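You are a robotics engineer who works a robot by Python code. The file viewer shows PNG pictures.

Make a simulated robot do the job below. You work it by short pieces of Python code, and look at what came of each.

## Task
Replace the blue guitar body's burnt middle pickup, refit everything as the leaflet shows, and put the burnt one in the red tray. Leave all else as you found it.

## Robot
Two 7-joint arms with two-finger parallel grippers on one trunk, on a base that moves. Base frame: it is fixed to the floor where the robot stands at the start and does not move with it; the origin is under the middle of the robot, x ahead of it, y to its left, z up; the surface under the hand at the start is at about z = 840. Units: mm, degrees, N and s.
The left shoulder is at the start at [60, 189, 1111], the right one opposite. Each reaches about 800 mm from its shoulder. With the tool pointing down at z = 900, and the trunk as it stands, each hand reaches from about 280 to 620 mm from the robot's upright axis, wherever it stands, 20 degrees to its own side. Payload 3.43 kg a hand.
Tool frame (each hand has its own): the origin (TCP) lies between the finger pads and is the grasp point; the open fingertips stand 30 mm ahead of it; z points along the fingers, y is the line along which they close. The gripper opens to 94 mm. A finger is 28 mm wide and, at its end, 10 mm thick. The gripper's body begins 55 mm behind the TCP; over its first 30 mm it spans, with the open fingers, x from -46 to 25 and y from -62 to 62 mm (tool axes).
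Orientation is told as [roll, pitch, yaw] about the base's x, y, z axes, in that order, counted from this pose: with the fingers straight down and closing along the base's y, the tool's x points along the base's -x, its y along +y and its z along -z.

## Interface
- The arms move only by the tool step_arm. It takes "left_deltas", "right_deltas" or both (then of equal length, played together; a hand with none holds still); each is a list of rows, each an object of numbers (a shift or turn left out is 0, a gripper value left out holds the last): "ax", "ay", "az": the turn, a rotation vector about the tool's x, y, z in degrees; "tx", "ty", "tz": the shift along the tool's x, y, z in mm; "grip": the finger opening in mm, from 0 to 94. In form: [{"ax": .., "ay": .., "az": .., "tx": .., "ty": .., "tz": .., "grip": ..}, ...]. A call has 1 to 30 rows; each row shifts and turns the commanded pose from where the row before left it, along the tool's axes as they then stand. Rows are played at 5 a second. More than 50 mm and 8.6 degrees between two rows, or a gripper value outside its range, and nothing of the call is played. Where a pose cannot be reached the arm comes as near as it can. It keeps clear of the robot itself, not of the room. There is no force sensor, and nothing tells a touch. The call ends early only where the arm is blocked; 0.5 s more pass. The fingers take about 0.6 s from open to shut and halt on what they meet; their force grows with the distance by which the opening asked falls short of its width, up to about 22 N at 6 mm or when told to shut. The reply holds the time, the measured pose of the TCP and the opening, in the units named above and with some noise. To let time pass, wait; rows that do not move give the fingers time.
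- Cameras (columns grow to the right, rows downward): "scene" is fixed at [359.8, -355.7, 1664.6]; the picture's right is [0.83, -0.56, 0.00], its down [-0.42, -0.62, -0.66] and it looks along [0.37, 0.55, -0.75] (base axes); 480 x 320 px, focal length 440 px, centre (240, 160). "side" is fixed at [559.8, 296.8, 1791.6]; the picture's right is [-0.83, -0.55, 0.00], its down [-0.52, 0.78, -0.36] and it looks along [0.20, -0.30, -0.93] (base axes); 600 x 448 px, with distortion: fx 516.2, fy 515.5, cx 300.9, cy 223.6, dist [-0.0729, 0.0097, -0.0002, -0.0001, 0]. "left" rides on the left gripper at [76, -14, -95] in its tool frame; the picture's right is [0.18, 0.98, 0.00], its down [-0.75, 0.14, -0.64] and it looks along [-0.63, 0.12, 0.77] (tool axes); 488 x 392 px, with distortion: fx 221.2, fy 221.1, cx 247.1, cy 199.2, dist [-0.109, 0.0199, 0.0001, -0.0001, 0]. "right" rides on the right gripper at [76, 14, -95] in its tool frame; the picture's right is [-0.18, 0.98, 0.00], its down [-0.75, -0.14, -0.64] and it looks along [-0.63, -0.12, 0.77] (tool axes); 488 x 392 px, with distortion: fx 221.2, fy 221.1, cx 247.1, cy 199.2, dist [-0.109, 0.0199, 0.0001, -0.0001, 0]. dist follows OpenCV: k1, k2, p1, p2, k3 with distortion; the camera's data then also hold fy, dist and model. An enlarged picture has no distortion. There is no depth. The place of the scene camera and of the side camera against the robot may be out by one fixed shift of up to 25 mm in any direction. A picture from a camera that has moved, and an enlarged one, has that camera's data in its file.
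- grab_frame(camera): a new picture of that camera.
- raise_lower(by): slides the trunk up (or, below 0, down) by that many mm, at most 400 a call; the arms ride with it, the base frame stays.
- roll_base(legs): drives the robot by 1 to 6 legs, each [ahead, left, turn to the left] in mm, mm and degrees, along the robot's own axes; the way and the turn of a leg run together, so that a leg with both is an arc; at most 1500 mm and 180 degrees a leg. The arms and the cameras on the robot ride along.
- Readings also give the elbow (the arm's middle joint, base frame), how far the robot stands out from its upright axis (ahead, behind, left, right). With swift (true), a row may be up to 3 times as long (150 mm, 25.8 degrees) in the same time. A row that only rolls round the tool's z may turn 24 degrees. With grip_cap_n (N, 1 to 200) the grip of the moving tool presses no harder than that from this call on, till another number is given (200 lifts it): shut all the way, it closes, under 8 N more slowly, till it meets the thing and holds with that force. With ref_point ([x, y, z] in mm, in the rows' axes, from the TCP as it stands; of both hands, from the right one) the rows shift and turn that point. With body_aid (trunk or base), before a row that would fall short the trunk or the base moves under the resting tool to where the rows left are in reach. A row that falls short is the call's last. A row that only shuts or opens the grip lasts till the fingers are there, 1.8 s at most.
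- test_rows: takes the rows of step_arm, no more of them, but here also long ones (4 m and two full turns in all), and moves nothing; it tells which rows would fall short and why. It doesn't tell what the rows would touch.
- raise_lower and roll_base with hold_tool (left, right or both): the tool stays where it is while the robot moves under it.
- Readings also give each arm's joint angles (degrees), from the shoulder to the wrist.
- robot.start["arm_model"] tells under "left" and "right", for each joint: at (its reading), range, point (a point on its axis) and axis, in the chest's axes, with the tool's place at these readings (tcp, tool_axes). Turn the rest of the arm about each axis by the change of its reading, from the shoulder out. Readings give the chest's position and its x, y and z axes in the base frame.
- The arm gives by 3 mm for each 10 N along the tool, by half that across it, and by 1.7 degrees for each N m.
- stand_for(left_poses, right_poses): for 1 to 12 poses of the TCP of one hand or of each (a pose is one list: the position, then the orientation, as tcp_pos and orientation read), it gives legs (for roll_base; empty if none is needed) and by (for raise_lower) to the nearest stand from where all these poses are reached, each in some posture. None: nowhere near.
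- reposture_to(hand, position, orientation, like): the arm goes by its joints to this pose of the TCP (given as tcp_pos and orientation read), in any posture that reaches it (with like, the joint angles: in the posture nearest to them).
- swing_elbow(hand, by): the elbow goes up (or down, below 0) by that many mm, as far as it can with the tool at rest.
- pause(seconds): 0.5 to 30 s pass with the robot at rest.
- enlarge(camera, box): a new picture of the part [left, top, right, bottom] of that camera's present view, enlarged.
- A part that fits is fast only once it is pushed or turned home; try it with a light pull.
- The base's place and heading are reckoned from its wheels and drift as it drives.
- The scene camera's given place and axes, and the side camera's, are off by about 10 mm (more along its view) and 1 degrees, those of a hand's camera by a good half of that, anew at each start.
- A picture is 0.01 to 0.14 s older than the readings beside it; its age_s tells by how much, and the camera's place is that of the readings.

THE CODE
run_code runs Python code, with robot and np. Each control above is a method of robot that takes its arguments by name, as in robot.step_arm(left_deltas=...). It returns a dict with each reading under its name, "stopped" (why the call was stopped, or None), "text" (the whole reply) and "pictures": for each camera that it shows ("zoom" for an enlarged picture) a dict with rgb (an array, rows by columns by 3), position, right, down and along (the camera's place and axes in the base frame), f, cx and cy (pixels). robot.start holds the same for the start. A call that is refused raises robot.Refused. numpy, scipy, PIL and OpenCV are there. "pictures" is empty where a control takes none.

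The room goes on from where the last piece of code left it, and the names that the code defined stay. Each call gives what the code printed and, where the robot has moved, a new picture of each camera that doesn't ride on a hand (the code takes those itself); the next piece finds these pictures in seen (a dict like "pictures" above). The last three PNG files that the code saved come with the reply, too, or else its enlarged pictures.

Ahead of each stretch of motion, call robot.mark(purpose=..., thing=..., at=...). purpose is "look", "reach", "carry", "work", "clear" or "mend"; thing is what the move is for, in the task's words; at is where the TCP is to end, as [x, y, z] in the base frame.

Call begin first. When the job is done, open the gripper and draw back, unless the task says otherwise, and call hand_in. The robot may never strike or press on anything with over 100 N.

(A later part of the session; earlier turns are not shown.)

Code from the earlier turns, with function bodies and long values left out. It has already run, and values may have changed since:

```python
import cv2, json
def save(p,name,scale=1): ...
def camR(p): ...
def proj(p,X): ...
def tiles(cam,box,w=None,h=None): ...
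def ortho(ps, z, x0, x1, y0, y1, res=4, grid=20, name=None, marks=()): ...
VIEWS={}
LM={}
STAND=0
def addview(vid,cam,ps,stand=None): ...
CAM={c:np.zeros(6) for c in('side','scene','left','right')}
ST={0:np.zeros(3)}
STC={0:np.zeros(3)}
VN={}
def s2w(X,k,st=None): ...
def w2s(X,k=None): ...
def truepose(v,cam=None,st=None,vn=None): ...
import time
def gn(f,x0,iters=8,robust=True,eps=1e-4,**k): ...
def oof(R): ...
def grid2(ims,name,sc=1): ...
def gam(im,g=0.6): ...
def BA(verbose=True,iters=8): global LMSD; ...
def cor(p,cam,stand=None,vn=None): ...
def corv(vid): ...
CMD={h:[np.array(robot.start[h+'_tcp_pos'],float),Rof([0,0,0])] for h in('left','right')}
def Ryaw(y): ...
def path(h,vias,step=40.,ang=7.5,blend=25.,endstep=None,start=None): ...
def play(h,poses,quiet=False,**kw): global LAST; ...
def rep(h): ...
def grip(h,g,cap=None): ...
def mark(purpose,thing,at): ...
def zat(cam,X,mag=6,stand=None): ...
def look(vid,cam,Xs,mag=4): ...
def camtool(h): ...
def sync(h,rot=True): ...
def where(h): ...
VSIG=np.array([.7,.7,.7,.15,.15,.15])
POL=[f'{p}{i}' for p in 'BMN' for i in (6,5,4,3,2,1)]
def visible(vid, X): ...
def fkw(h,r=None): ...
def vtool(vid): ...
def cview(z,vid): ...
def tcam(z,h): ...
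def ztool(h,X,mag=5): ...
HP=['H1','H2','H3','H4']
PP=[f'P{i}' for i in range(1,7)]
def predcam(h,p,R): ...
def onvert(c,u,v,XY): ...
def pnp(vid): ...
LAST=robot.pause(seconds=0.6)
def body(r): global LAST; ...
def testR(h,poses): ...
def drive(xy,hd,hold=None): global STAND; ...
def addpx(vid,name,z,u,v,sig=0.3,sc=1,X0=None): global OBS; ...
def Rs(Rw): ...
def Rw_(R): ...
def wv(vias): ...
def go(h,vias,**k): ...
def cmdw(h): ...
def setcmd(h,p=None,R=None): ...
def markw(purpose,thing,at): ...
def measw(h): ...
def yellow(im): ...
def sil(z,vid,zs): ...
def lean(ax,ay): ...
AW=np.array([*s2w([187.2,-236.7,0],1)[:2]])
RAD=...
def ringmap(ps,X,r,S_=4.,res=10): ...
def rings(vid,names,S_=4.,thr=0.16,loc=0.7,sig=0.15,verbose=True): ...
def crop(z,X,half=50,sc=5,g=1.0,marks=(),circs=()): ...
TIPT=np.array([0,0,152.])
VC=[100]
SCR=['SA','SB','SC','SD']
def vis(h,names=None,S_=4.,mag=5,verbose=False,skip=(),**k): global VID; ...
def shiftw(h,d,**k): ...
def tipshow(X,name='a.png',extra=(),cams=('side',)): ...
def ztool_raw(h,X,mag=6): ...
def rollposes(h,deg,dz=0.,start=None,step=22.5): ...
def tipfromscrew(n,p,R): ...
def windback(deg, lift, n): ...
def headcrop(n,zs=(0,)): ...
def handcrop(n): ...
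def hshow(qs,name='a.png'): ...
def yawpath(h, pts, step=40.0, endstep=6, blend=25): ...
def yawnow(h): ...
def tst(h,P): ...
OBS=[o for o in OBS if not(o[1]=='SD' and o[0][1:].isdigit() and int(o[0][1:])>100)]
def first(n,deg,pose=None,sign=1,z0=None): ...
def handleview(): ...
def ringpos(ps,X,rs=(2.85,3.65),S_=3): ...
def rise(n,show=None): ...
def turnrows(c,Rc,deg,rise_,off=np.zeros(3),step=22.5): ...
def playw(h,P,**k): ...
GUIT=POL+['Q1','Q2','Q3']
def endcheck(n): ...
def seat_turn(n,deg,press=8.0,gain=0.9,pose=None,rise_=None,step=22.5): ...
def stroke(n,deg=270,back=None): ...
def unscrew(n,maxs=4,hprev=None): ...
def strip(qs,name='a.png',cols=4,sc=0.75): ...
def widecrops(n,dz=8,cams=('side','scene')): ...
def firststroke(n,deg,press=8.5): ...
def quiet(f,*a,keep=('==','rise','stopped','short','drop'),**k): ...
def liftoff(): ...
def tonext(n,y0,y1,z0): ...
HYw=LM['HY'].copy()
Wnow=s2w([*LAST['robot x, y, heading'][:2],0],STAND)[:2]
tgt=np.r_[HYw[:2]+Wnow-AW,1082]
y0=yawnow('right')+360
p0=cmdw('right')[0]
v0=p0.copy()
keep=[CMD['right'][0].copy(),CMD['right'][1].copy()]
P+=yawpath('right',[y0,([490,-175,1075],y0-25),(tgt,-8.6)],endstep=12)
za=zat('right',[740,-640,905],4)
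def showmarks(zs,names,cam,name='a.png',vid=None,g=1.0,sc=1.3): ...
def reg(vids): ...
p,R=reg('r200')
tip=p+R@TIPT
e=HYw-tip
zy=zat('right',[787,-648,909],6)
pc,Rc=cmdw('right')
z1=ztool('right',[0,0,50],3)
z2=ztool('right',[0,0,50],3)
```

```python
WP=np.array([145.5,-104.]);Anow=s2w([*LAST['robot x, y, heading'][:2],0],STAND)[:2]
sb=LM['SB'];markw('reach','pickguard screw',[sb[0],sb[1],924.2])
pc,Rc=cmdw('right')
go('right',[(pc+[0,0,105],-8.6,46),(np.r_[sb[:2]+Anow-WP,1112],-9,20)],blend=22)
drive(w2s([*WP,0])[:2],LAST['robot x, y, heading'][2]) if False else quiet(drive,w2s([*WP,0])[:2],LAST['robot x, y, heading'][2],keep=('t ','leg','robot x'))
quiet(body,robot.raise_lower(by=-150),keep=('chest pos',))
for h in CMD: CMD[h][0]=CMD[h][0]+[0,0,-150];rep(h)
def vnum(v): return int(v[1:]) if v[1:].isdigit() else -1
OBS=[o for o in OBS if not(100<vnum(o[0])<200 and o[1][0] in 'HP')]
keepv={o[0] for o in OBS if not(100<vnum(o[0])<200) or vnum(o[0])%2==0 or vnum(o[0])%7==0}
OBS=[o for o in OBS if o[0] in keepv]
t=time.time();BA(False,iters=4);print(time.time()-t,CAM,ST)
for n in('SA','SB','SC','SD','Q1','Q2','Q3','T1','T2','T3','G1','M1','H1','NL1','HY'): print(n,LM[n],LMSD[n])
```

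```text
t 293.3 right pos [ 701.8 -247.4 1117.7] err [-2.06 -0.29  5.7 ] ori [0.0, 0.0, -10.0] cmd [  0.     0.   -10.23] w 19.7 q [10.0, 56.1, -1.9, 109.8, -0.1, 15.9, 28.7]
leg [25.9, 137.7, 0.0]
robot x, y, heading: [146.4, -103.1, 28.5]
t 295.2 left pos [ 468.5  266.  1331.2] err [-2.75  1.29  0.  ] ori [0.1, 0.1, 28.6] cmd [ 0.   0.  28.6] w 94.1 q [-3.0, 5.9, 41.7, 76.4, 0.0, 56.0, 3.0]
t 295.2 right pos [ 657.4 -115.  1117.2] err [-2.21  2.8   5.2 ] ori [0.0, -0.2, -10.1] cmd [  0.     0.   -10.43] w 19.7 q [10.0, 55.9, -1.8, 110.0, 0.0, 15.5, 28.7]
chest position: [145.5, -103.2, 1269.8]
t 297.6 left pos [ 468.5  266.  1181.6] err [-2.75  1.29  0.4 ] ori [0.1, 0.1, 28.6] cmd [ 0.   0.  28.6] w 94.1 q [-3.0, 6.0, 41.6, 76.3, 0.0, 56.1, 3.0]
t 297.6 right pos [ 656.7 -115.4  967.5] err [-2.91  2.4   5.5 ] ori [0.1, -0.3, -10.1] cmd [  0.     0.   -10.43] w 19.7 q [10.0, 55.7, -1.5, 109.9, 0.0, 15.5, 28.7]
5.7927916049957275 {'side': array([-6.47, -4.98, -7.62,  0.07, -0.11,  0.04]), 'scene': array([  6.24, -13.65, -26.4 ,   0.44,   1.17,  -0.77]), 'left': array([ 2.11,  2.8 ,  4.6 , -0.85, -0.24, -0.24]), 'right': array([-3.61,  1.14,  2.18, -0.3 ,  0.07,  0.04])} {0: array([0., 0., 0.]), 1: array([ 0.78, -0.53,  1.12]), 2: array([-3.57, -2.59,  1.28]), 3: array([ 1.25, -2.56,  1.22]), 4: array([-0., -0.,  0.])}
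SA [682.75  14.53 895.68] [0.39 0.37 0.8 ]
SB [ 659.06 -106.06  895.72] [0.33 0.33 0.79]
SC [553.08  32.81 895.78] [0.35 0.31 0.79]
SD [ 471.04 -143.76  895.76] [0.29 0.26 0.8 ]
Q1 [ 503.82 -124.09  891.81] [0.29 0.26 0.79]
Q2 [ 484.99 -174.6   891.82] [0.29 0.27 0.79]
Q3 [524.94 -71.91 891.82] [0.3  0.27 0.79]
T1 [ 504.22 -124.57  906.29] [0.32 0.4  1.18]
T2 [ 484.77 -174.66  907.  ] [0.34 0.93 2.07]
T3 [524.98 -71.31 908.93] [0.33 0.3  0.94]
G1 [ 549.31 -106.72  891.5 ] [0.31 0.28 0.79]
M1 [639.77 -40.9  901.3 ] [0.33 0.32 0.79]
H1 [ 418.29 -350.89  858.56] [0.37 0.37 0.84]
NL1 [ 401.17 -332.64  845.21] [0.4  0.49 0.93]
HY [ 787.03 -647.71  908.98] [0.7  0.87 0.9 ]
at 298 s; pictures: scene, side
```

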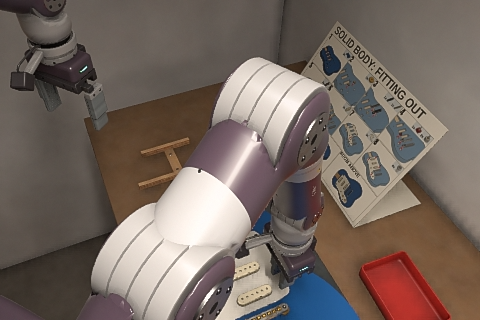

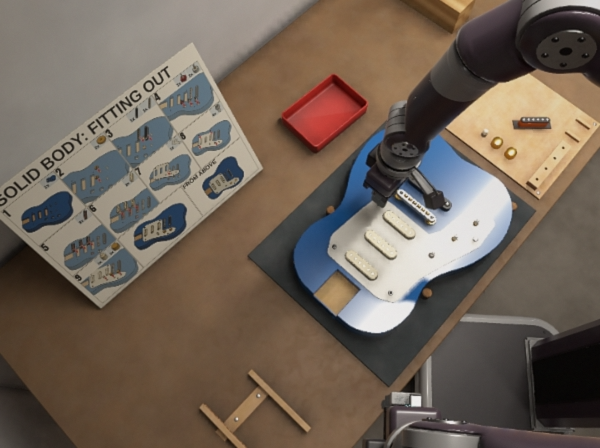

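```python
ST[4]=np.r_[(s2w(STC[4],3)-STC[4])[:2],ST[3][2]]
def visreg(h,names,S_=7):
    VC[0]+=1;vid=f'{h[0]}{VC[0]+200}';look(vid,h,names,mag=5);rings(vid,names,S_=S_);global VID;VID=vid;return reg(vid)
VC[0]=300
p,R=visreg('right',POL+['SA']*0);print(p,oof(R),cmdw('right')[0])
setcmd('right',p)
GZ=LM['G1'][2]+0.2
def headpos(n,z=899.75,r=(2.85,3.65)):
    X=np.r_[LM[n][:2],z];zz=cview(zat('right',X,6),VID);d,s=ringpos([zz],X,r);print('head',n,d,'score %.2f'%s);return X+np.r_[d,0],zz
X,zz=headpos('SB');save(gam(zz['rgb'],.9),'a.png',1.3)
print(p+R@[0,0,30]-X)
```

```text
B6(0.50,-2.64|0.29) B5(0.49,-2.69|0.27) B4(0.48,-2.74|0.28) B3(0.47,-2.81|0.30) B2(0.44,-2.89|0.32) B1(0.41,-2.94|0.31) M6(0.76,-2.74|0.32) M5(0.74,-2.81|0.30) M4(0.73,-2.87|0.30) M3(0.71,-2.91|0.29) M2(0.71,-2.94|0.28) M1(0.70,-3.02|0.28) N5(0.99,-2.88|0.28) N4(1.00,-2.92|0.29) N3(0.99,-2.97|0.29) N2(0.96,-3.00|0.29) N1(0.93,-3.08|0.30) 
stand 4 [-1.52 -3.53  1.22] -> [-1.9 -3.   1.5]
[ 654.64 -104.53  968.02] [ 0.16 -0.27 -8.69] [ 657.92 -107.38  962.  ]
head SB [-0.04  0.01] score 0.42
[-4.23  1.58 38.27]
at 298 s; pictures: a.png
```

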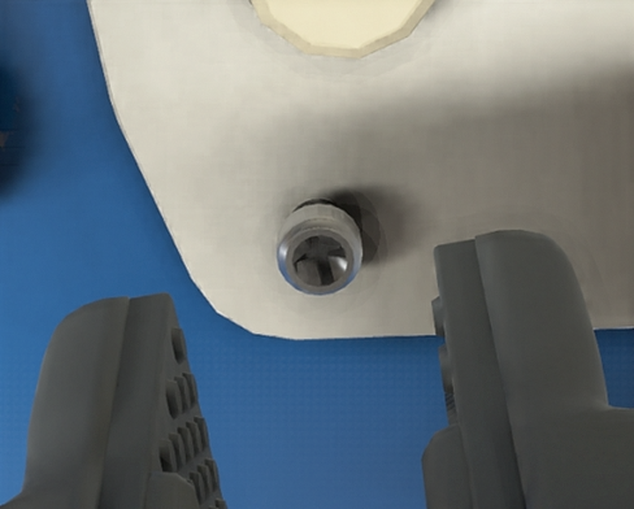

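```python
def correct(h,target,names,tolxy=0.5,tolz=0.5,pt=np.array([0,0,30.]),gain=0.9,maxit=2,pose=None):
    for it in range(maxit+1):
        p,R=pose if (pose and it==0) else quiet(vis,h,names,keep=('drop',));e=np.array(target)-(p+R@pt)
        print('err',e,oof(R))
        if (np.hypot(*e[:2])<tolxy and abs(e[2])<tolz) or it==maxit: return p,R
        if np.hypot(*e[:2])<tolxy: e[:2]*=0.5
        shiftw(h,e*gain,step=4,endstep=4,quiet=True)
HEADZ=899.75
def inhand(zt,show=None):
    z=ztool('right',[0,0,zt+4],6)
    # ring search in the tool frame (mirror-free: use a frame with z toward the camera)
    F=np.diag([-1.,1,-1]);q=dict(z);q['position']=F@z['position'];q['right'],q['down'],q['along']=(camR(z)@F)
    d,s=ringpos([q],np.array([0,0,-zt]),S_=4);t=np.array([-d[0],d[1],zt]);print('head in tool',t,'score %.2f'%s)
    im=crop(z,t+[0,0,4],half=100,sc=2,g=.7,circs=[(t,3.65),(t+[0,0,14],2.5)],marks=[t+[0,0,k] for k in range(0,17,2)]);return t,im
def pluck(X,yaw,names,tipz):
    p,R=quiet(vis,'right',names,keep=('drop',));pc,Rc=cmdw('right')
    T=np.r_[X[:2],tipz];e=T-(p+R@[0,0,30])
    go('right',[(pc+[e[0],e[1],e[2]*0.55],yaw),(pc+e,yaw)],step=14,endstep=4,blend=8,quiet=True)
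    p,R=correct('right',T,names,tolxy=0.9,tolz=0.6,maxit=1)
    grip('right',0);zt=p[2]-X[2]
    shiftw('right',[0,0,24],step=8,endstep=8,quiet=True)
    return inhand(zt)
t,im=pluck(X,-9,POL,894.0)
p,R=vis('right',POL);zz=zat('right',[*LM['SB'][:2],895],6)
grid2([cv2.resize(im['rgb'],(392,392)),gam(zz['rgb'],.8)[:,48:440]],'a.png',1.5)
```

```text
err [-0.64 -1.07 -2.37] [ 0.11 -0.23 -8.69]
err [-0.16 -1.03  0.83] [ 0.13 -0.19 -8.69]
t 300.8 right pos [ 662.  -116.7  924.1] err [2.   0.78 2.24] ori [0.0, -0.1, -10.1] cmd [  0.    0.  -10.5] w 8.3 q [10.4, 62.5, 0.1, 104.5, 0.1, 12.6, 28.2]
head in tool [ 0.22 -0.18 23.42] score 0.27
r305 15 rms 0.19 vn [-0.08 -0.41  0.46  0.01 -0.07 -0.  ] tool [ 658.51 -106.12  947.83] [ 0.08 -0.21 -8.7 ]
at 302 s; pictures: scene, side, a.png
```

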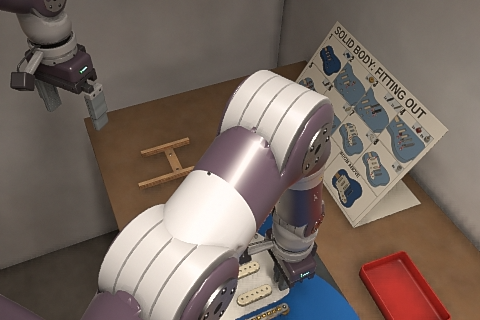

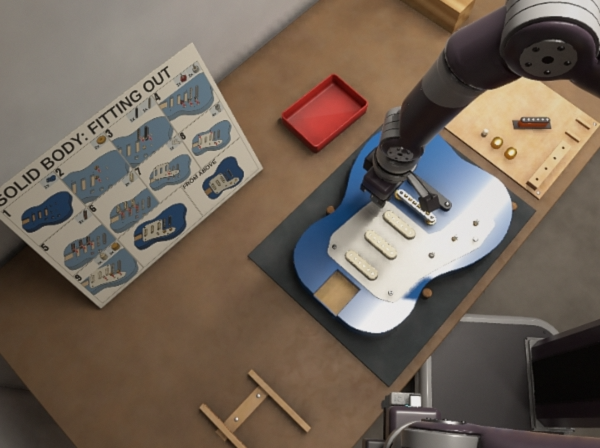

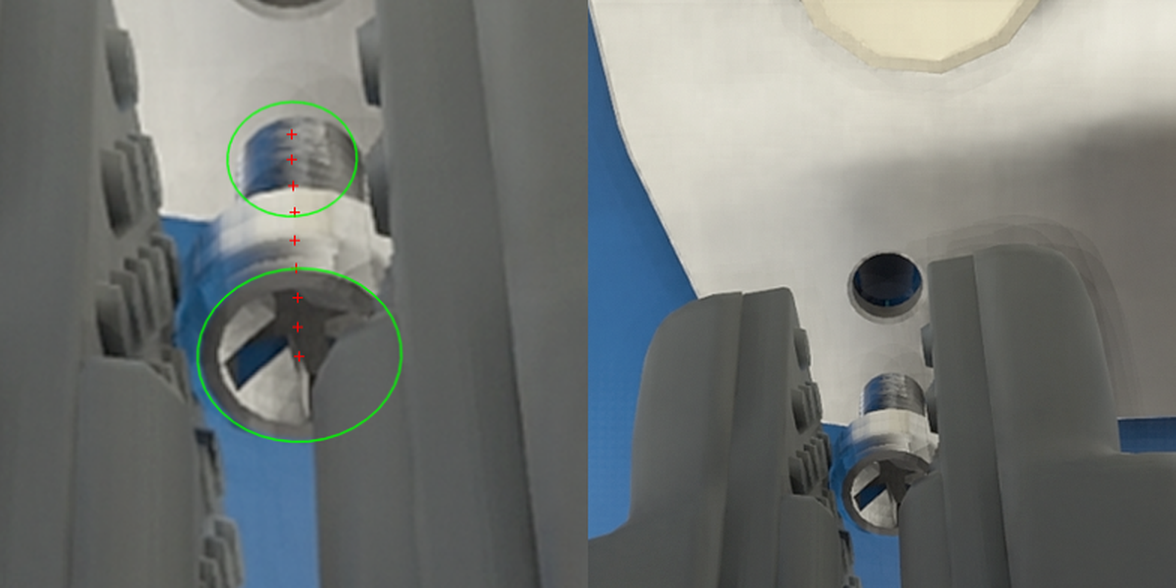

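```python
BOARD=HP+PP
def carry(h,H,yaw,top=975,g=None,endstep=7,side=12,**k):
    p0=cmdw(h)[0];H=np.array(H,float);d=H-p0;d[2]=0;L=np.linalg.norm(d);u=d/max(L,1e-6)
    v1=p0+u*min(side,L/4);v1[2]=max(top,p0[2]);v2=H-u*min(side,L/4);v2[2]=max(top,H[2])
    y0=yawnow(h);vias=[(v1,y0+(yaw-y0)*.1,g),(v2,y0+(yaw-y0)*.9,g),(H,yaw,g)]
    if np.linalg.norm(v1-p0)<15: vias=vias[1:]
    P=path(h,wv(vias),blend=35,endstep=endstep,**k)
    if not quiet(tst,h,P,keep=()):
        tst(h,P);raise RuntimeError('reach')
    return play(h,P,quiet=True)
ST_=np.array([0.3,0.05,36.4])
hl=LM['H4'];markw('carry','pickguard screw',hl+[0,0,30.7])
carry('right',hl+[0,0,40],-9.6,top=955)
p,R=vis('right',BOARD,verbose=True);print(p+R@ST_-hl)
zz=zat('right',hl+[0,0,4],6);save(gam(zz['rgb'],.8),'a.png',1.3)
```

```text
H1(0.27,-0.83|0.37) H2(0.31,-0.76|0.38) H3(0.33,-0.69|0.34) 
r306 3 rms 0.10 vn [ 0.34 -0.27 -0.41  0.05  0.07  0.02] tool [ 403.31 -451.22  898.04] [ 0.14 -0.02 -9.04]
[2.   0.22 3.03]
at 306 s; pictures: scene, side, a.png
```

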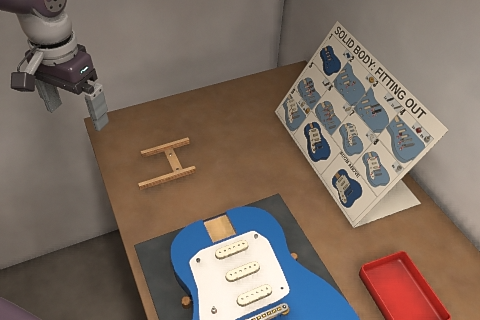

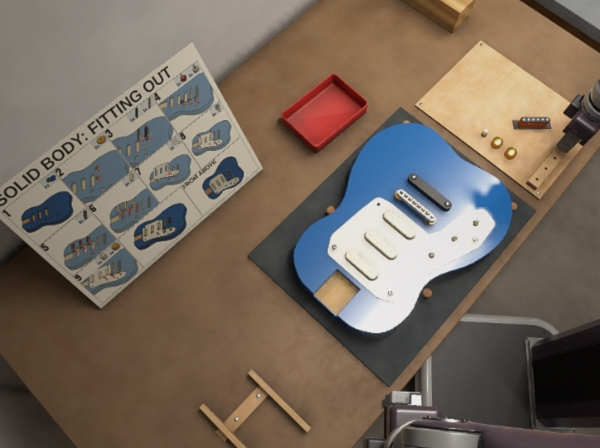

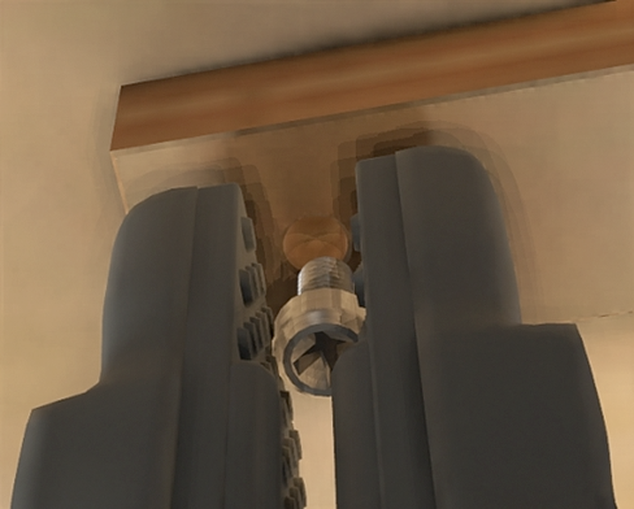

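```python
def tipview(X,t,half=90,sc=2):
    z=cview(zat('right',X+[0,0,3],6),VID);p,R=vtool(VID)
    return crop(z,X+[0,0,3],half=half,sc=sc,g=.75,circs=[(X,2.9)],marks=[p+R@t])
p,R=correct('right',hl+[0,0,1.8],BOARD,tolxy=0.55,tolz=1.2,pt=ST_,pose=(p,R),maxit=2)
q1=tipview(hl,ST_)
dz=(p[2]-30)-(hl[2]+0.8)
shiftw('right',[0,0,-dz],step=4,endstep=3)
p,R=vis('right',BOARD);print(p+R@ST_-hl)
hshow([q1,tipview(hl,ST_)])
```

```text
err [-2.   -0.22 -1.23] [ 0.14 -0.02 -9.04]
err [-0.35 -0.05  0.29] [ 0.19  0.06 -8.98]
t 307.0 right pos [ 395.7 -455.1  890.4] err [ 3.65 -0.09  0.  ] ori [0.1, 0.1, -10.6] cmd [  0.    0.  -11.1] w 8.3 q [92.0, 53.8, 22.2, 121.8, -0.4, -17.8, -52.5]
r308 3 rms 0.19 vn [ 0.78 -0.08  0.04  0.01  0.06  0.05] tool [ 402.   -451.19  890.7 ] [ 0.15 -0.09 -9.02]
[ 0.72  0.26 -4.31]
at 307 s; pictures: scene, side, a.png
```

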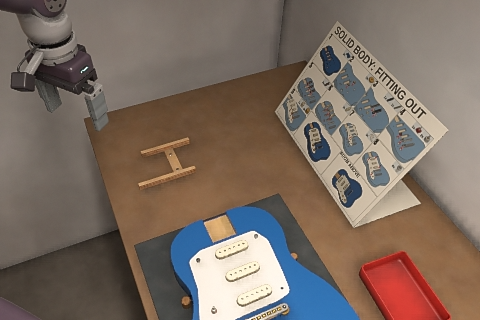

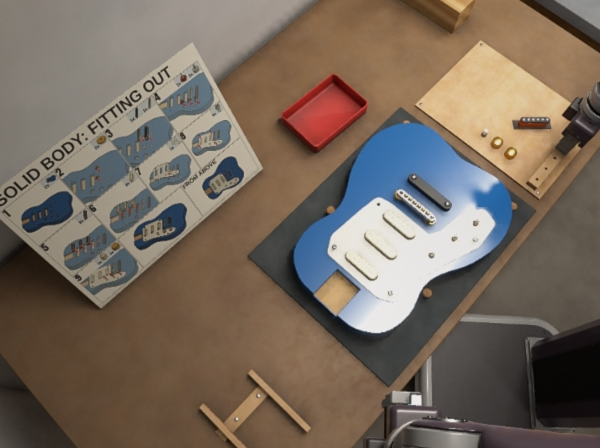

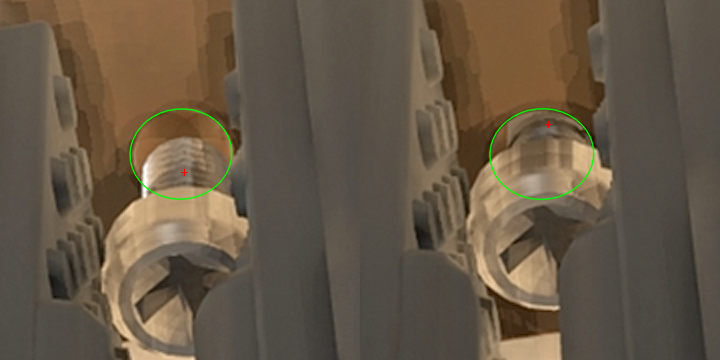

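```python
def release_screw(X):
    markw('clear','pickguard screw',X+[0,0,60])
    p0,R0_=cmdw('right');playw('right',[(p0+[0,0,-0.8],R0_,None),(p0+[0,0,-0.8],R0_,19)],quiet=True)
    quiet(vis,'right',BOARD,keep=());z=cview(zat('right',X+[0,0,3],6),VID)
    return crop(z,X+[0,0,3],half=90,sc=2,g=.75,circs=[(X+[0,0,4.15],3.65)])
def fetch(n,yaw):
    markw('reach','pickguard screw',[*LM[n][:2],924])
    carry('right',[*LM[n][:2],945],yaw,top=962)
    p,R=quiet(vis,'right',GUIT,keep=('drop','r'));X,zz=headpos(n)
    return pluck(X,yaw,GUIT,893.9)
def pluck(X,yaw,names,tipz):
    p,R=vtool(VID);pc,Rc=cmdw('right')
    T=np.r_[X[:2],tipz];e=T-(p+R@[0,0,30])
    go('right',[(pc+[e[0],e[1],e[2]*0.5],yaw),(pc+e,yaw)],step=10,endstep=4,blend=6,quiet=True)
    p,R=correct('right',T,names,tolxy=1.5,tolz=0.9,maxit=1)
    grip('right',0);zt=p[2]-X[2];print('ring expected',R.T@(X-p))
    markw('carry','pickguard screw',p+[0,0,24])
    shiftw('right',[0,0,22],step=8,endstep=8,quiet=True)
    return inhand(zt)
def inhand(zt):
    z=ztool('right',[0,0,zt+4],6)
    F=np.diag([-1.,1,-1]);q=dict(z);q['position']=F@z['position'];q['right'],q['down'],q['along']=(camR(z)@F)
    m=0
    for r in(2.85,3.65): mm,ax=ringmap([q],np.array([0,0,-zt]),r,3);m=m+mm
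    m[:,np.abs(ax)>0.7]=-1;a,b=np.unravel_index(m.argmax(),m.shape);t=np.array([ax[a],-ax[b],zt]);print('head in tool',t,'score %.2f'%m[a,b])
    im=crop(z,t+[0,0,4],half=90,sc=2,g=.7,circs=[(t,3.65),(t+[0,0,13],2.4)],marks=[t+[0,0,k] for k in range(0,15,2)]);return t,im
q=release_screw(hl)
t,im=fetch('SA',-9);hshow([q,im])
```

```text
r310 18 rms 0.39 vn [ 0.16  0.46 -1.02  0.09 -0.04  0.02] tool [682.94  15.55 947.1 ] [ 0.2  -0.13 -8.74]
head SA [ 0.35 -0.16] score 0.35
err [-0.88  0.56 -0.7 ] [ 0.19 -0.12 -8.72]
t 313.8 right pos [689.9   3.2 923.6] err [2.23 1.06 1.8 ] ori [0.2, -0.2, -10.1] cmd [  0.    0.  -10.5] w 8.0 q [-2.5, 66.4, 3.4, 81.6, 0.0, 28.1, 41.3]
ring expected [ 0.95  0.44 24.85]
head in tool [ 1.   -0.   24.85] score 0.31
at 315 s; pictures: scene, side, a.png
```

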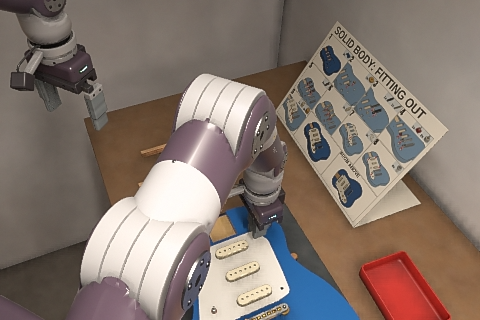

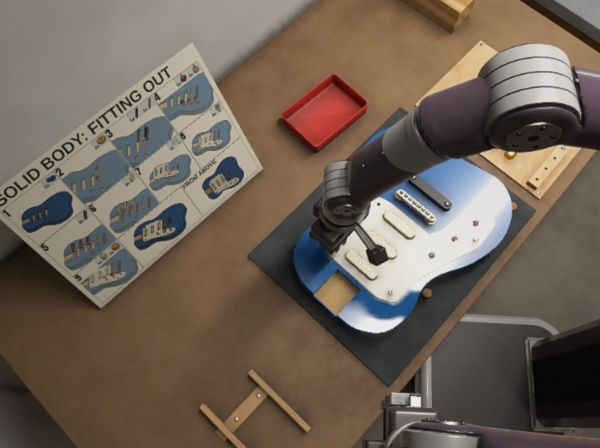

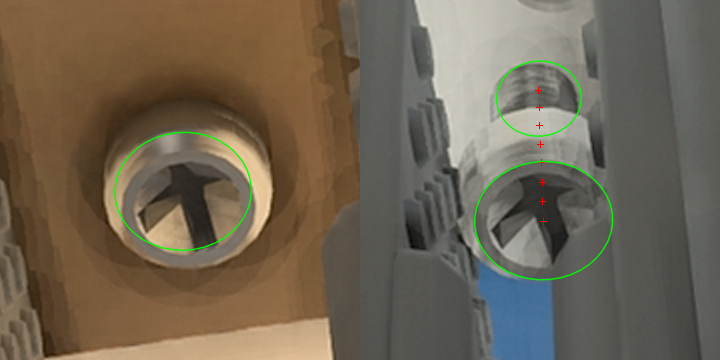

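```python
OFFS={'rack':np.array([-3.0,-0.2,0.3])}
def torack(hn,t):
    hl=LM[hn];T=t+[-0.1,0,13]
    markw('carry','pickguard screw',hl+[0,0,30.8])
    carry('right',hl-Ryaw(-9.1)@T+[0,0,3]+OFFS['rack'],-9.6,top=955)
    names=[n for n in BOARD if n not in FILLED]+RACKX
    p,R=correct('right',hl+[0,0,2.5],names,tolxy=0.6,tolz=1.6,pt=T,maxit=2)
    OFFS['rack']=cmdw('right')[0]-p
    q1=tipview(hl,T)
    shiftw('right',[0,0,-((p[2]-30)-(hl[2]+0.6))],step=4,endstep=3,quiet=True)
    p,R=quiet(vis,'right',names,keep=('drop',));e=p+R@T-hl;print('inserted',e);q2=tipview(hl,T)
    return q1,q2,e
FILLED=['H4'];RACKX=['NL1','NL2'];RAD.update(NL1=3.9,NL2=3.9)
q1,q2,e=torack('H3',t)
hshow([q1,q2])
```

```text
err [ 0.8   1.   -0.35] [ 0.25 -0.25 -9.02]
err [-0.4  -0.72 -0.51] [ 0.16 -0.17 -9.13]
err [-0.12 -0.11 -0.05] [ 0.31 -0.37 -9.09]
inserted [ 0.19 -0.08 -6.42]
at 321 s; pictures: scene, side, a.png
```

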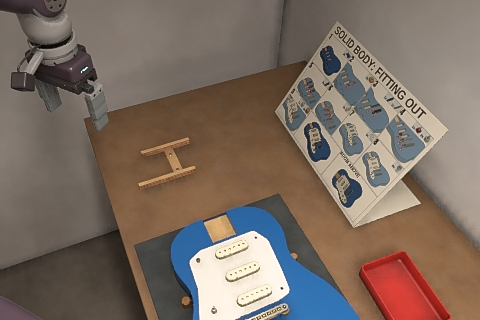

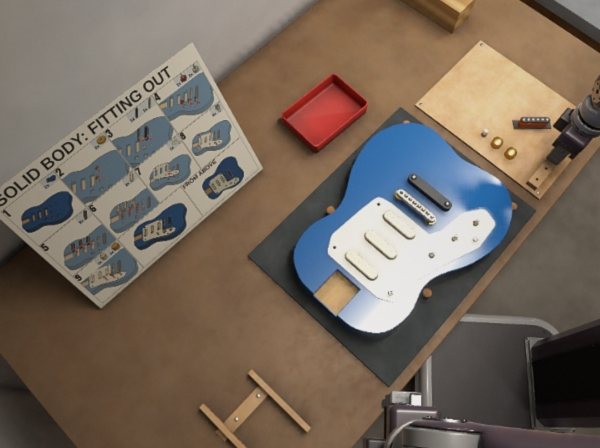

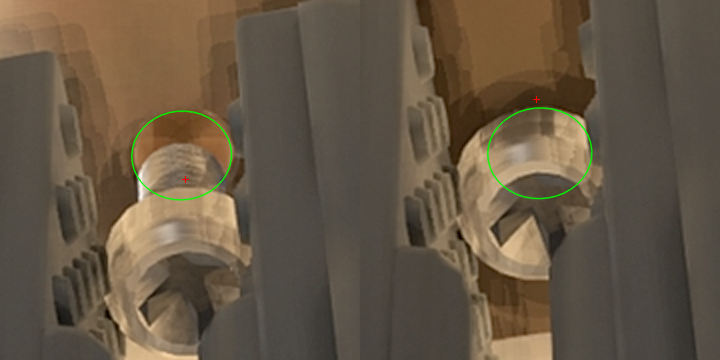

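```python
def addhead(hn):
    X=LM[hn]+[0,0,4.15];zz=cview(zat('right',X,6),VID);d,s=ringpos([zz],X,S_=1.5);print('parked',hn,d,'%.2f'%s)
    if s>0.3:
        n='R'+hn;LM[n]=X+np.r_[d,0];LMSD[n]=np.zeros(3);RAD[n]=2.85
        if n not in RACKX: RACKX.append(n)
def release_screw(hn):
    X=LM[hn];markw('clear','pickguard screw',X+[0,0,60])
    p0,R0_=cmdw('right');playw('right',[(p0+[0,0,-0.5],R0_,19)],quiet=True);FILLED.append(hn)
    quiet(vis,'right',[n for n in BOARD if n not in FILLED]+RACKX,verbose=True,keep=('r','H','N','P','R'));z=cview(zat('right',X+[0,0,3],6),VID)
    for k in FILLED:
        if 'R'+k not in RACKX: addhead(k)
    return crop(z,X+[0,0,3],half=90,sc=2,g=.75,circs=[(X+[0,0,4.15],3.65)])
q=release_screw('H3')
t,im=fetch('SC',-9);hshow([q,im])
```

```text
H1(1.55,-0.83|0.37) H2(1.45,-1.03|0.33) NL1(1.31,-0.92|0.31) NL2(1.35,-1.47|0.27) 
r316 4 rms 0.37 vn [ 0.55 -1.05 -0.62  0.13 -0.    0.01] tool [ 408.06 -417.94  890.01] [ 0.13 -0.1  -9.09]
parked H4 [ 0.89 -0.14] 0.38
parked H3 [ 0.36 -0.07] 0.39
16 right hand would fall short: row 6, 7, 8, 9, 10, 11, 12, 13, 14 (row 6: the arm would meet the robot's body; short by 12.0 mm and 0.0 degrees; another posture of the arm reaches the last pose; with body_aid the robot looks for a place from which the rows are in reach)
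Traceback (most recent call last):
  File "code85", line 15, in <module>
    t,im=fetch('SC',-9);hshow([q,im])
         ~~~~~^^^^^^^^^
  File "code83", line 9, in fetch
    carry('right',[*LM[n][:2],945],yaw,top=962)
    ~~~~~^^^^^^^^^^^^^^^^^^^^^^^^^^^^^^^^^^^^^^
  File "code81", line 10, in carry
    tst(h,P);raise RuntimeError('reach')
             ^^^^^^^^^^^^^^^^^^^^^^^^^^^
RuntimeError: reach
at 322 s; pictures: scene, side, 1486_zoom.png, 1488_zoom.png, 1490_zoom.png
```

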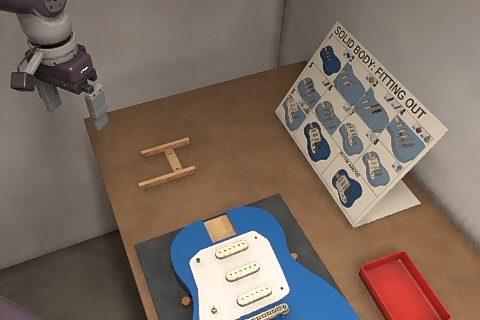

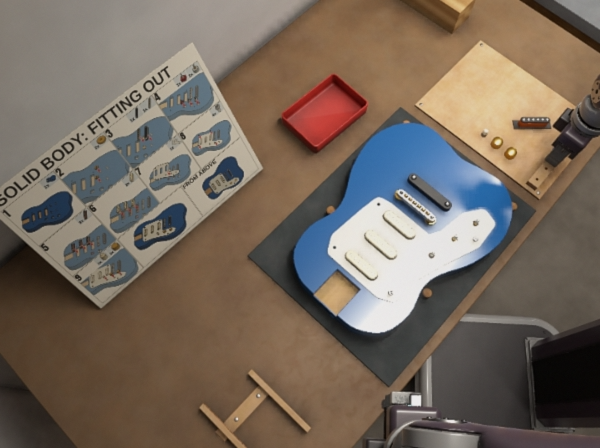

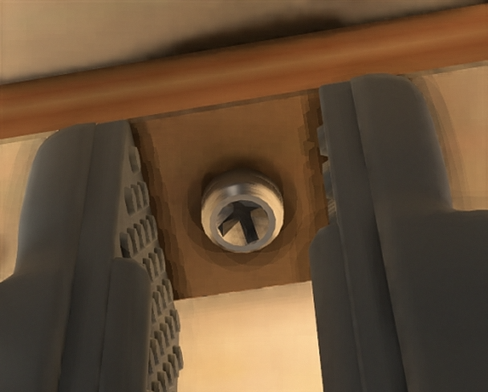

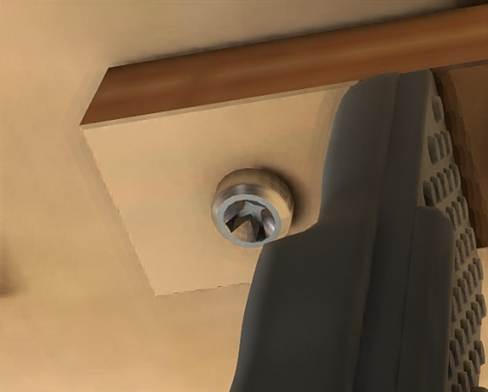

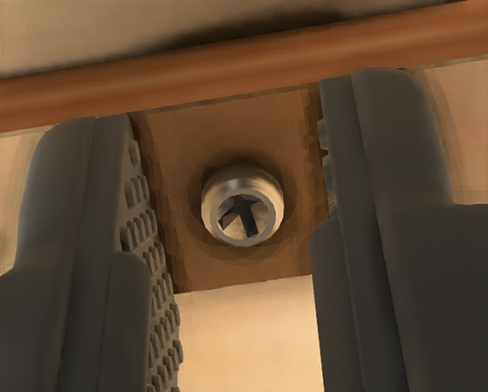

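```python
def shoulder(h):
    return s2w(np.array(LAST['chest position'])+np.array(LAST['chest axes']).T@[58.6,189 if h=='left' else -189,0],STAND)
def carry(h,H,yaw,top=975,g=None,endstep=7,side=12,rmin=215,**k):
    p0=cmdw(h)[0];H=np.array(H,float);d=H-p0;d[2]=0;L=np.linalg.norm(d);u=d/max(L,1e-6);S0=shoulder(h);S0[2]=0
    y0=yawnow(h);yaw=y0+(yaw-y0+180)%360-180;mid=[]
    s=np.clip((S0-p0)[:2]@u[:2],min(60,L/2),max(L-60,L/2));C=p0+u*s;w=C-S0;w[2]=0;r=np.linalg.norm(w)
    ua=ub=u
    if r<rmin and L>130:
        M=S0+w/r*(rmin+10);M[2]=top;mid=[(M,y0+(yaw-y0)*s/L,g)]
        ua=(M-p0)*[1,1,0];ua/=np.linalg.norm(ua);ub=(H-M)*[1,1,0];ub/=np.linalg.norm(ub)
    v1=p0+ua*min(side,L/4);v1[2]=max(top,p0[2]);v2=H-ub*min(side,L/4);v2[2]=max(top,H[2])
    vias=[(v1,y0+(yaw-y0)*.05,g)]+mid+[(v2,y0+(yaw-y0)*.95,g),(H,yaw,g)]
    if np.linalg.norm(v1-p0)<15: vias=vias[1:]
    P=path(h,wv(vias),blend=40,endstep=endstep,**k)
    if not quiet(tst,h,P,keep=()):
        tst(h,P);raise RuntimeError('reach')
    return play(h,P,quiet=True)
def fetch(n,yaw):
    markw('reach','pickguard screw',[*LM[n][:2],924])
    carry('right',[*LM[n][:2],945],yaw,top=950)
    p,R=quiet(vis,'right',GUIT,keep=('drop','r'));X,zz=headpos(n)
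    return pluck(X,yaw,GUIT,893.9)
t,im=fetch('SC',-9);hshow([im])
```

```text
r317 15 rms 0.24 vn [ 0.89  0.06 -0.66 -0.03 -0.05  0.03] tool [552.53  34.4  946.85] [ 0.29 -0.2  -8.57]
head SC [-0.33 -0.12] score 0.48
err [-1.23  2.52 -0.25] [ 0.22 -0.17 -8.59]
err [ 0.28 -0.24 -0.74] [ 0.25 -0.21 -8.58]
t 327.9 right pos [558.5  24.5 924.1] err [ 1.02 -1.04  2.28] ori [0.1, -0.2, -10.1] cmd [  0.    0.  -10.5] w 8.1 q [-15.7, 53.7, 14.8, 100.0, -0.2, 11.1, 54.6]
ring expected [-0.33 -0.18 24.89]
head in tool [-0.5  -0.1  24.89] score 0.27
at 329 s; pictures: scene, side, a.png
```

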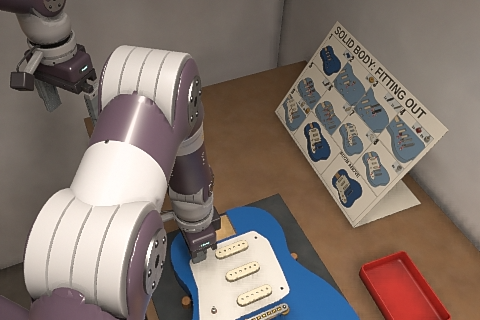

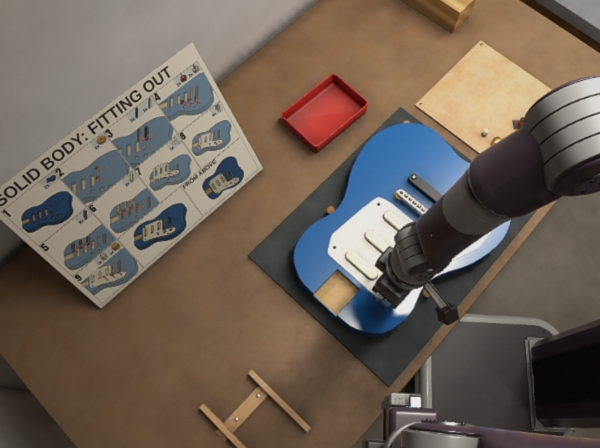

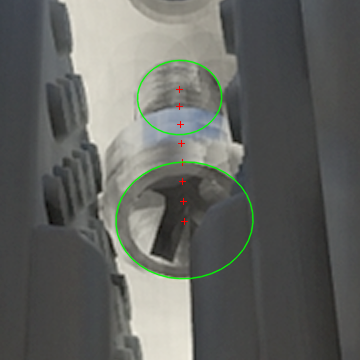

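```python
q1,q2,e=torack('H2',t)
assert e[2]<-4
q=release_screw('H2')
t,im=fetch('SD',-20);hshow([q1,q2,q,im])
```

```text
err [ 0.57  1.53 -1.36] [ 0.05 -0.15 -9.09]
err [-0.01 -0.45 -0.24] [-0.04 -0.17 -9.02]
inserted [ 0.33  0.85 -6.44]
P5(0.28,0.91|0.41) P6(0.34,0.95|0.38) RH4(0.68,0.51|0.29) 
r323 3 rms 0.29 vn [-0.28 -0.33 -0.68 -0.04 -0.1   0.03] tool [ 413.14 -383.6   889.47] [ 0.03  0.02 -9.03]
parked H2 [0.42 0.3 ] 0.42
r324 14 rms 0.20 vn [ 0.23  0.39 -0.18 -0.01 -0.1   0.05] tool [ 471.6  -143.51  946.91] [  0.13  -0.34 -19.51]
head SD [0.17 0.42] score 0.47
err [-0.11  1.29  0.41] [  0.12  -0.25 -19.46]
t 340.2 right pos [ 471.9 -150.5  924. ] err [ 0.62 -1.4   2.01] ori [-0.1, -0.2, -21.0] cmd [  0.    0.  -21.5] w 7.8 q [2.7, 43.5, 33.0, 125.2, 0.5, -22.1, 46.5]
ring expected [ 0.5   1.2  23.74]
head in tool [ 0.5  -0.2  23.74] score 0.24
at 341 s; pictures: scene, side, a.png
```

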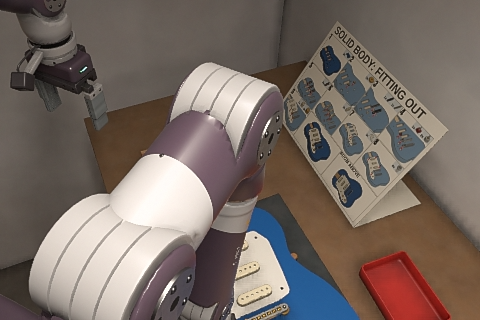

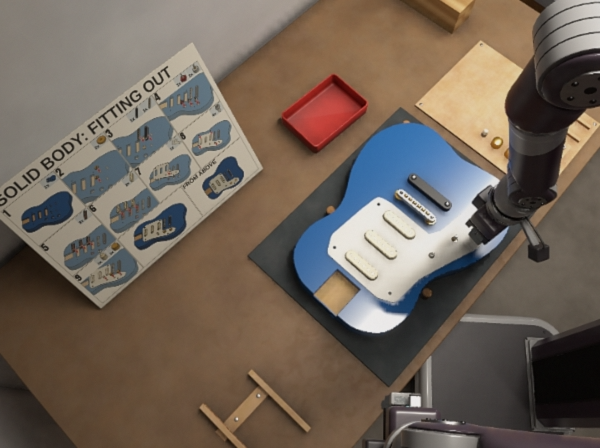

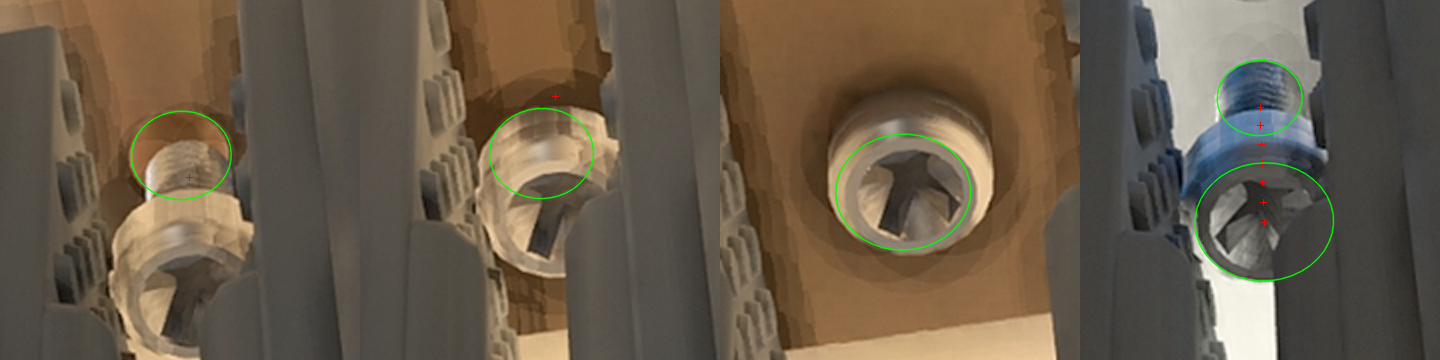

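```python
q1,q2,e=torack('H1',t)
assert e[2]<-4
q=release_screw('H1');hshow([q1,q2,q])
P=path('right',wv([(cmdw('right')[0]+[0,0,45],-9.6,19),([500,-350,985],-9.6,30)]),blend=25)
if tst('right',P): play('right',P)
T2side=tiles('side',[310,165,510,320]);addview('side2','side',T2side)
g2=ortho(corv('side2'),GZ,440,710,-230,90,3.5,name='b.png')
```

```text
err [-1.81  1.76  0.49] [ 0.18 -0.34 -9.22]
err [-0.48 -0.64 -0.32] [ 0.28 -0.28 -9.08]
err [ 0.27 -1.18 -0.74] [ 0.18 -0.2  -9.24]
inserted [-0.03  0.8  -2.2 ]
Traceback (most recent call last):
  File "code88", line 3, in <module>
    assert e[2]<-4
           ^^^^^^^
AssertionError
at 346 s; pictures: scene, side, 1642_zoom.png, 1643_zoom.png, 1645_zoom.png
```

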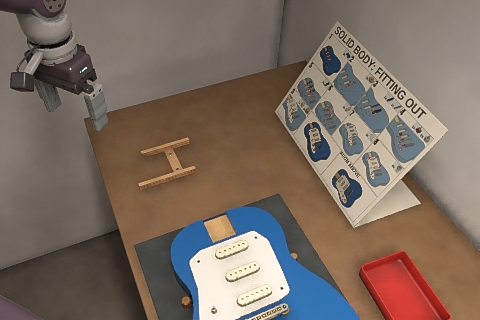

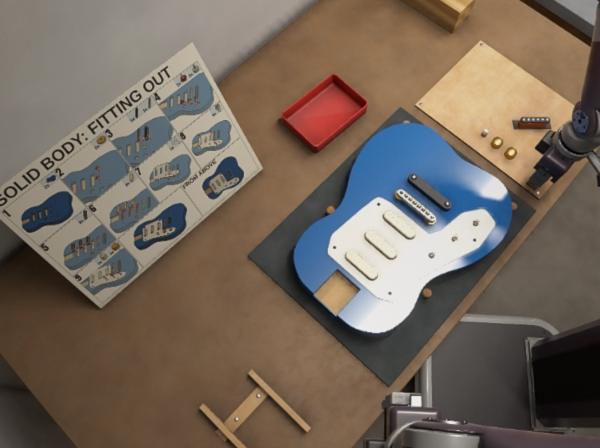

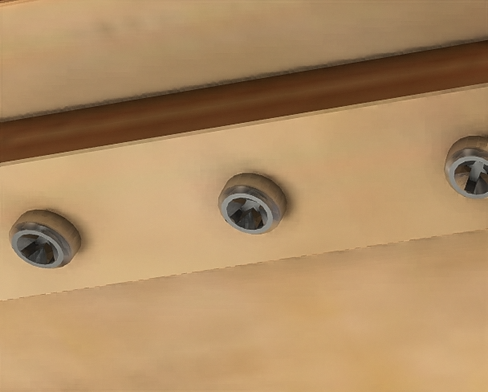

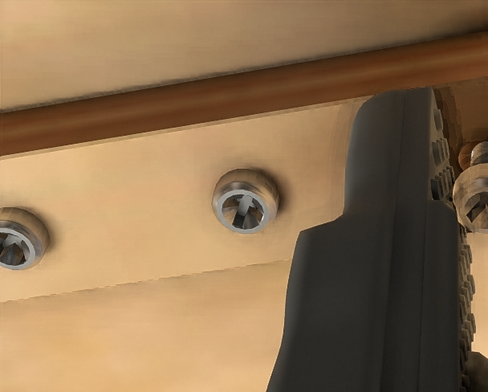

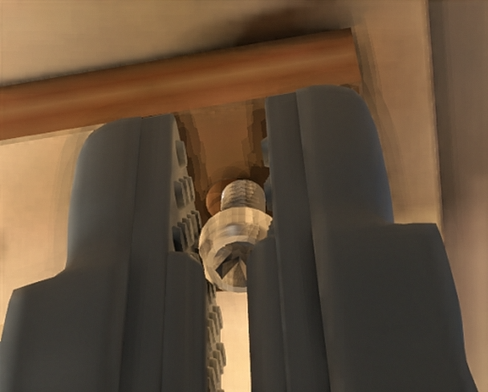

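```python
hl=LM['H1'];markw('mend','pickguard screw',hl+[0,0,30.8])
shiftw('right',[0,-0.6,6],step=4,endstep=4)
names=[n for n in BOARD if n not in FILLED]+RACKX
p,R=vis('right',names,verbose=True);t2,im=inhand(t[2]);T=t2+[0,0,13];print(p+R@T-hl)
hshow([q1,q2,im,tipview(hl,T)])
```

```text
t 347.1 right pos [ 413.2 -354.6  894.5] err [ 2.97 -1.25  0.41] ori [0.2, -0.3, -10.7] cmd [  0.    0.  -11.1] w 7.9 q [71.3, 47.3, 41.3, 121.9, -0.6, -30.8, -31.5]
P4(2.47,-1.99|0.39) P5(2.43,-2.08|0.38) P6(2.36,-2.17|0.38) 
r330 3 rms 0.15 vn [-0.02 -0.97  0.17  0.16  0.01  0.09] tool [ 417.12 -349.98  894.61] [ 0.31 -0.17 -9.21]
head in tool [-1.7  -0.7  23.74] score 0.18
[ 0.54  0.13 -0.7 ]
at 347 s; pictures: scene, side, a.png
```

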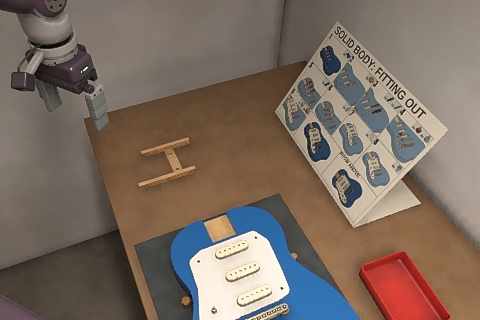

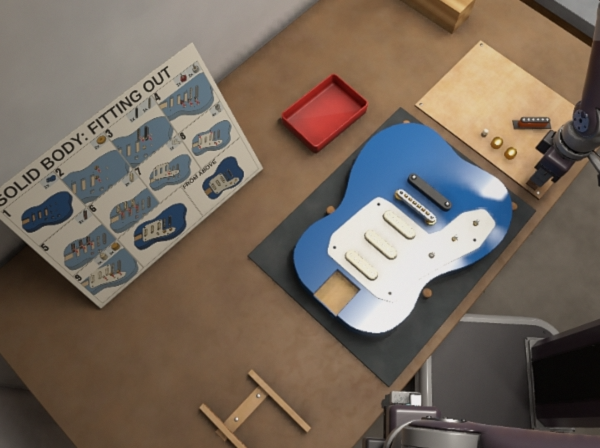

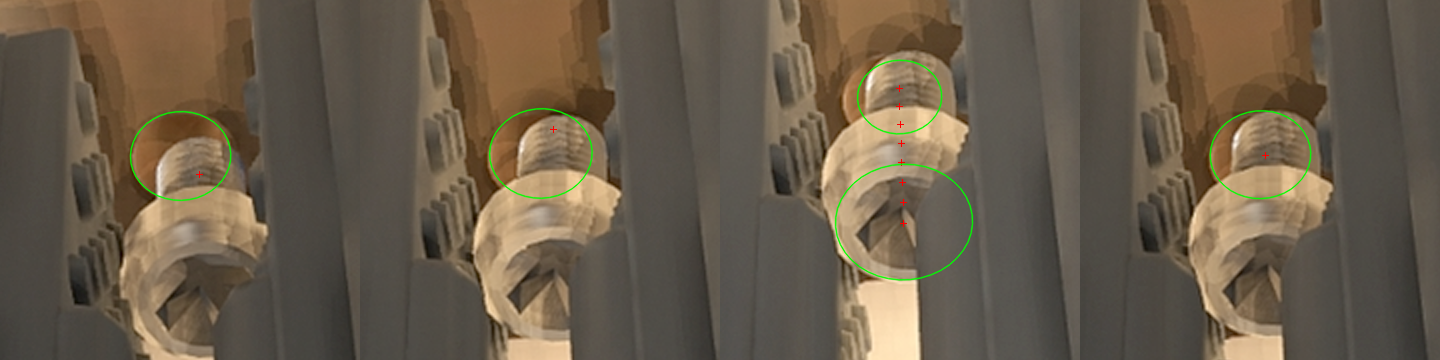

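```python
T=np.array([0.7,0.1,33.4])
shiftw('right',[1.74,-1.3,-0.8],step=3,endstep=3)
p,R=vis('right',names);print(p+R@T-hl)
z=cview(zat('right',hl+[0,0,3],6),VID)
save(crop(z,hl+[0,0,2],half=70,sc=4,g=.75,circs=[(hl,2.9),(p+R@T,2.4)])['rgb'],'a.png')
```

```text
t 347.7 right pos [ 415.8 -356.   893.5] err [ 3.86 -1.31  0.21] ori [0.2, -0.3, -10.7] cmd [  0.    0.  -11.1] w 7.9 q [71.0, 47.5, 41.1, 121.5, -0.6, -30.2, -31.3]
r331 5 rms 0.23 vn [ 1.06 -0.55  0.28  0.02  0.06  0.12] tool [ 419.44 -350.84  893.68] [ 0.23 -0.22 -9.24]
[0.63 0.38 1.72]
at 348 s; pictures: scene, side, a.png
```

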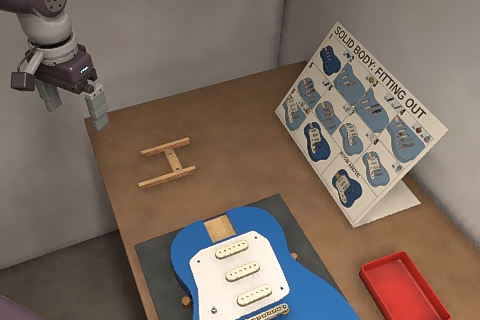

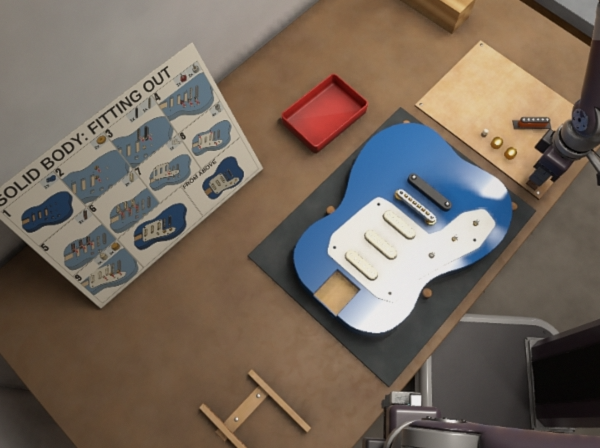

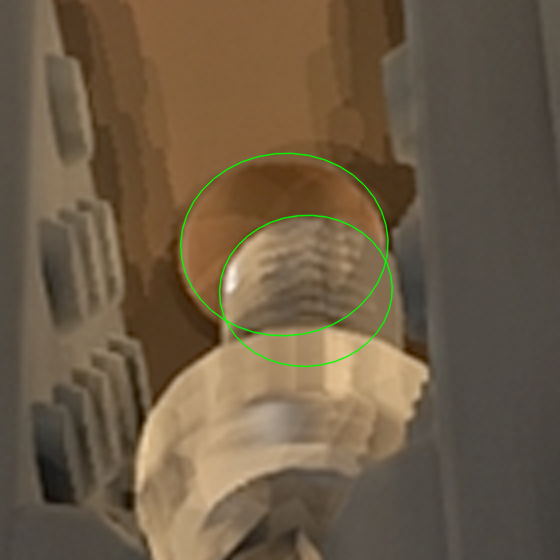

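```python
shiftw('right',[-0.6,-0.7,-0.5],step=3,endstep=3,quiet=True)
p,R=vis('right',names);e=p+R@T-hl;print(e)
q1=tipview(hl,T)
if np.hypot(*e[:2])<0.6:
    shiftw('right',[0,0,-((p[2]-30)-(hl[2]+0.1))],step=3,endstep=2)
    p,R=vis('right',names);e=p+R@T-hl;print(e)
hshow([q1,tipview(hl,T)])
```

```text
r332 7 rms 0.48 vn [ 0.39 -0.45 -0.41  0.02  0.03  0.06] tool [ 418.95 -351.92  893.11] [ 0.27 -0.26 -9.25]
[ 0.15 -0.68  1.14]
at 348 s; pictures: scene, side, a.png
```

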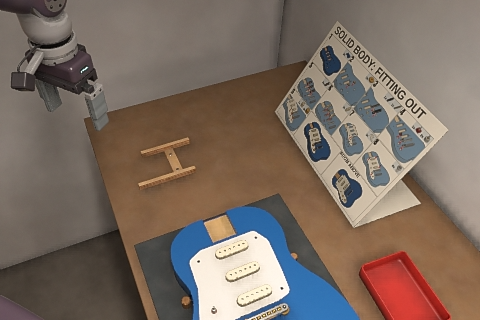

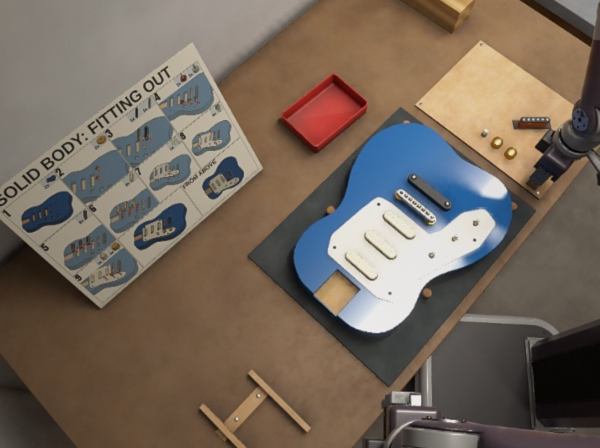

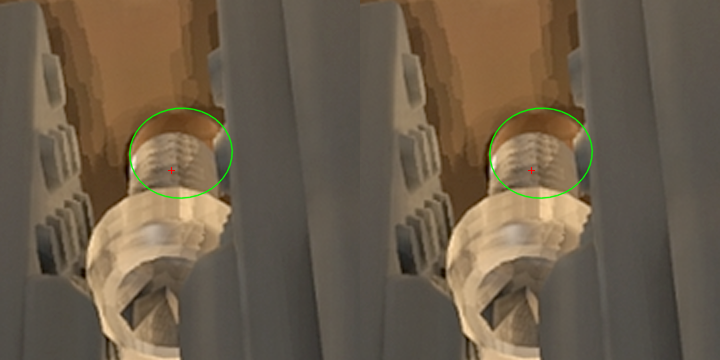

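```python
shiftw('right',[-0.1,0.25,-((p[2]-30)-(hl[2]+0.0))],step=3,endstep=2)
p,R=vis('right',names);e=p+R@T-hl;print(e);q1=tipview(hl,T)
if e[2]<-2.3:
    q=release_screw('H1');hshow([q1,q])
else: hshow([q1])
```

```text
t 349.2 right pos [ 414.5 -356.9  889.5] err [ 3.27 -1.78  1.26] ori [0.1, -0.4, -10.6] cmd [  0.    0.  -11.1] w 7.9 q [71.6, 48.2, 41.3, 120.8, -0.7, -30.6, -31.8]
r333 3 rms 0.25 vn [ 0.79 -0.54  0.58  0.03  0.09  0.11] tool [ 418.41 -351.66  889.9 ] [ 0.18 -0.31 -9.2 ]
[-0.36 -0.49 -2.07]
at 349 s; pictures: scene, side, a.png
```

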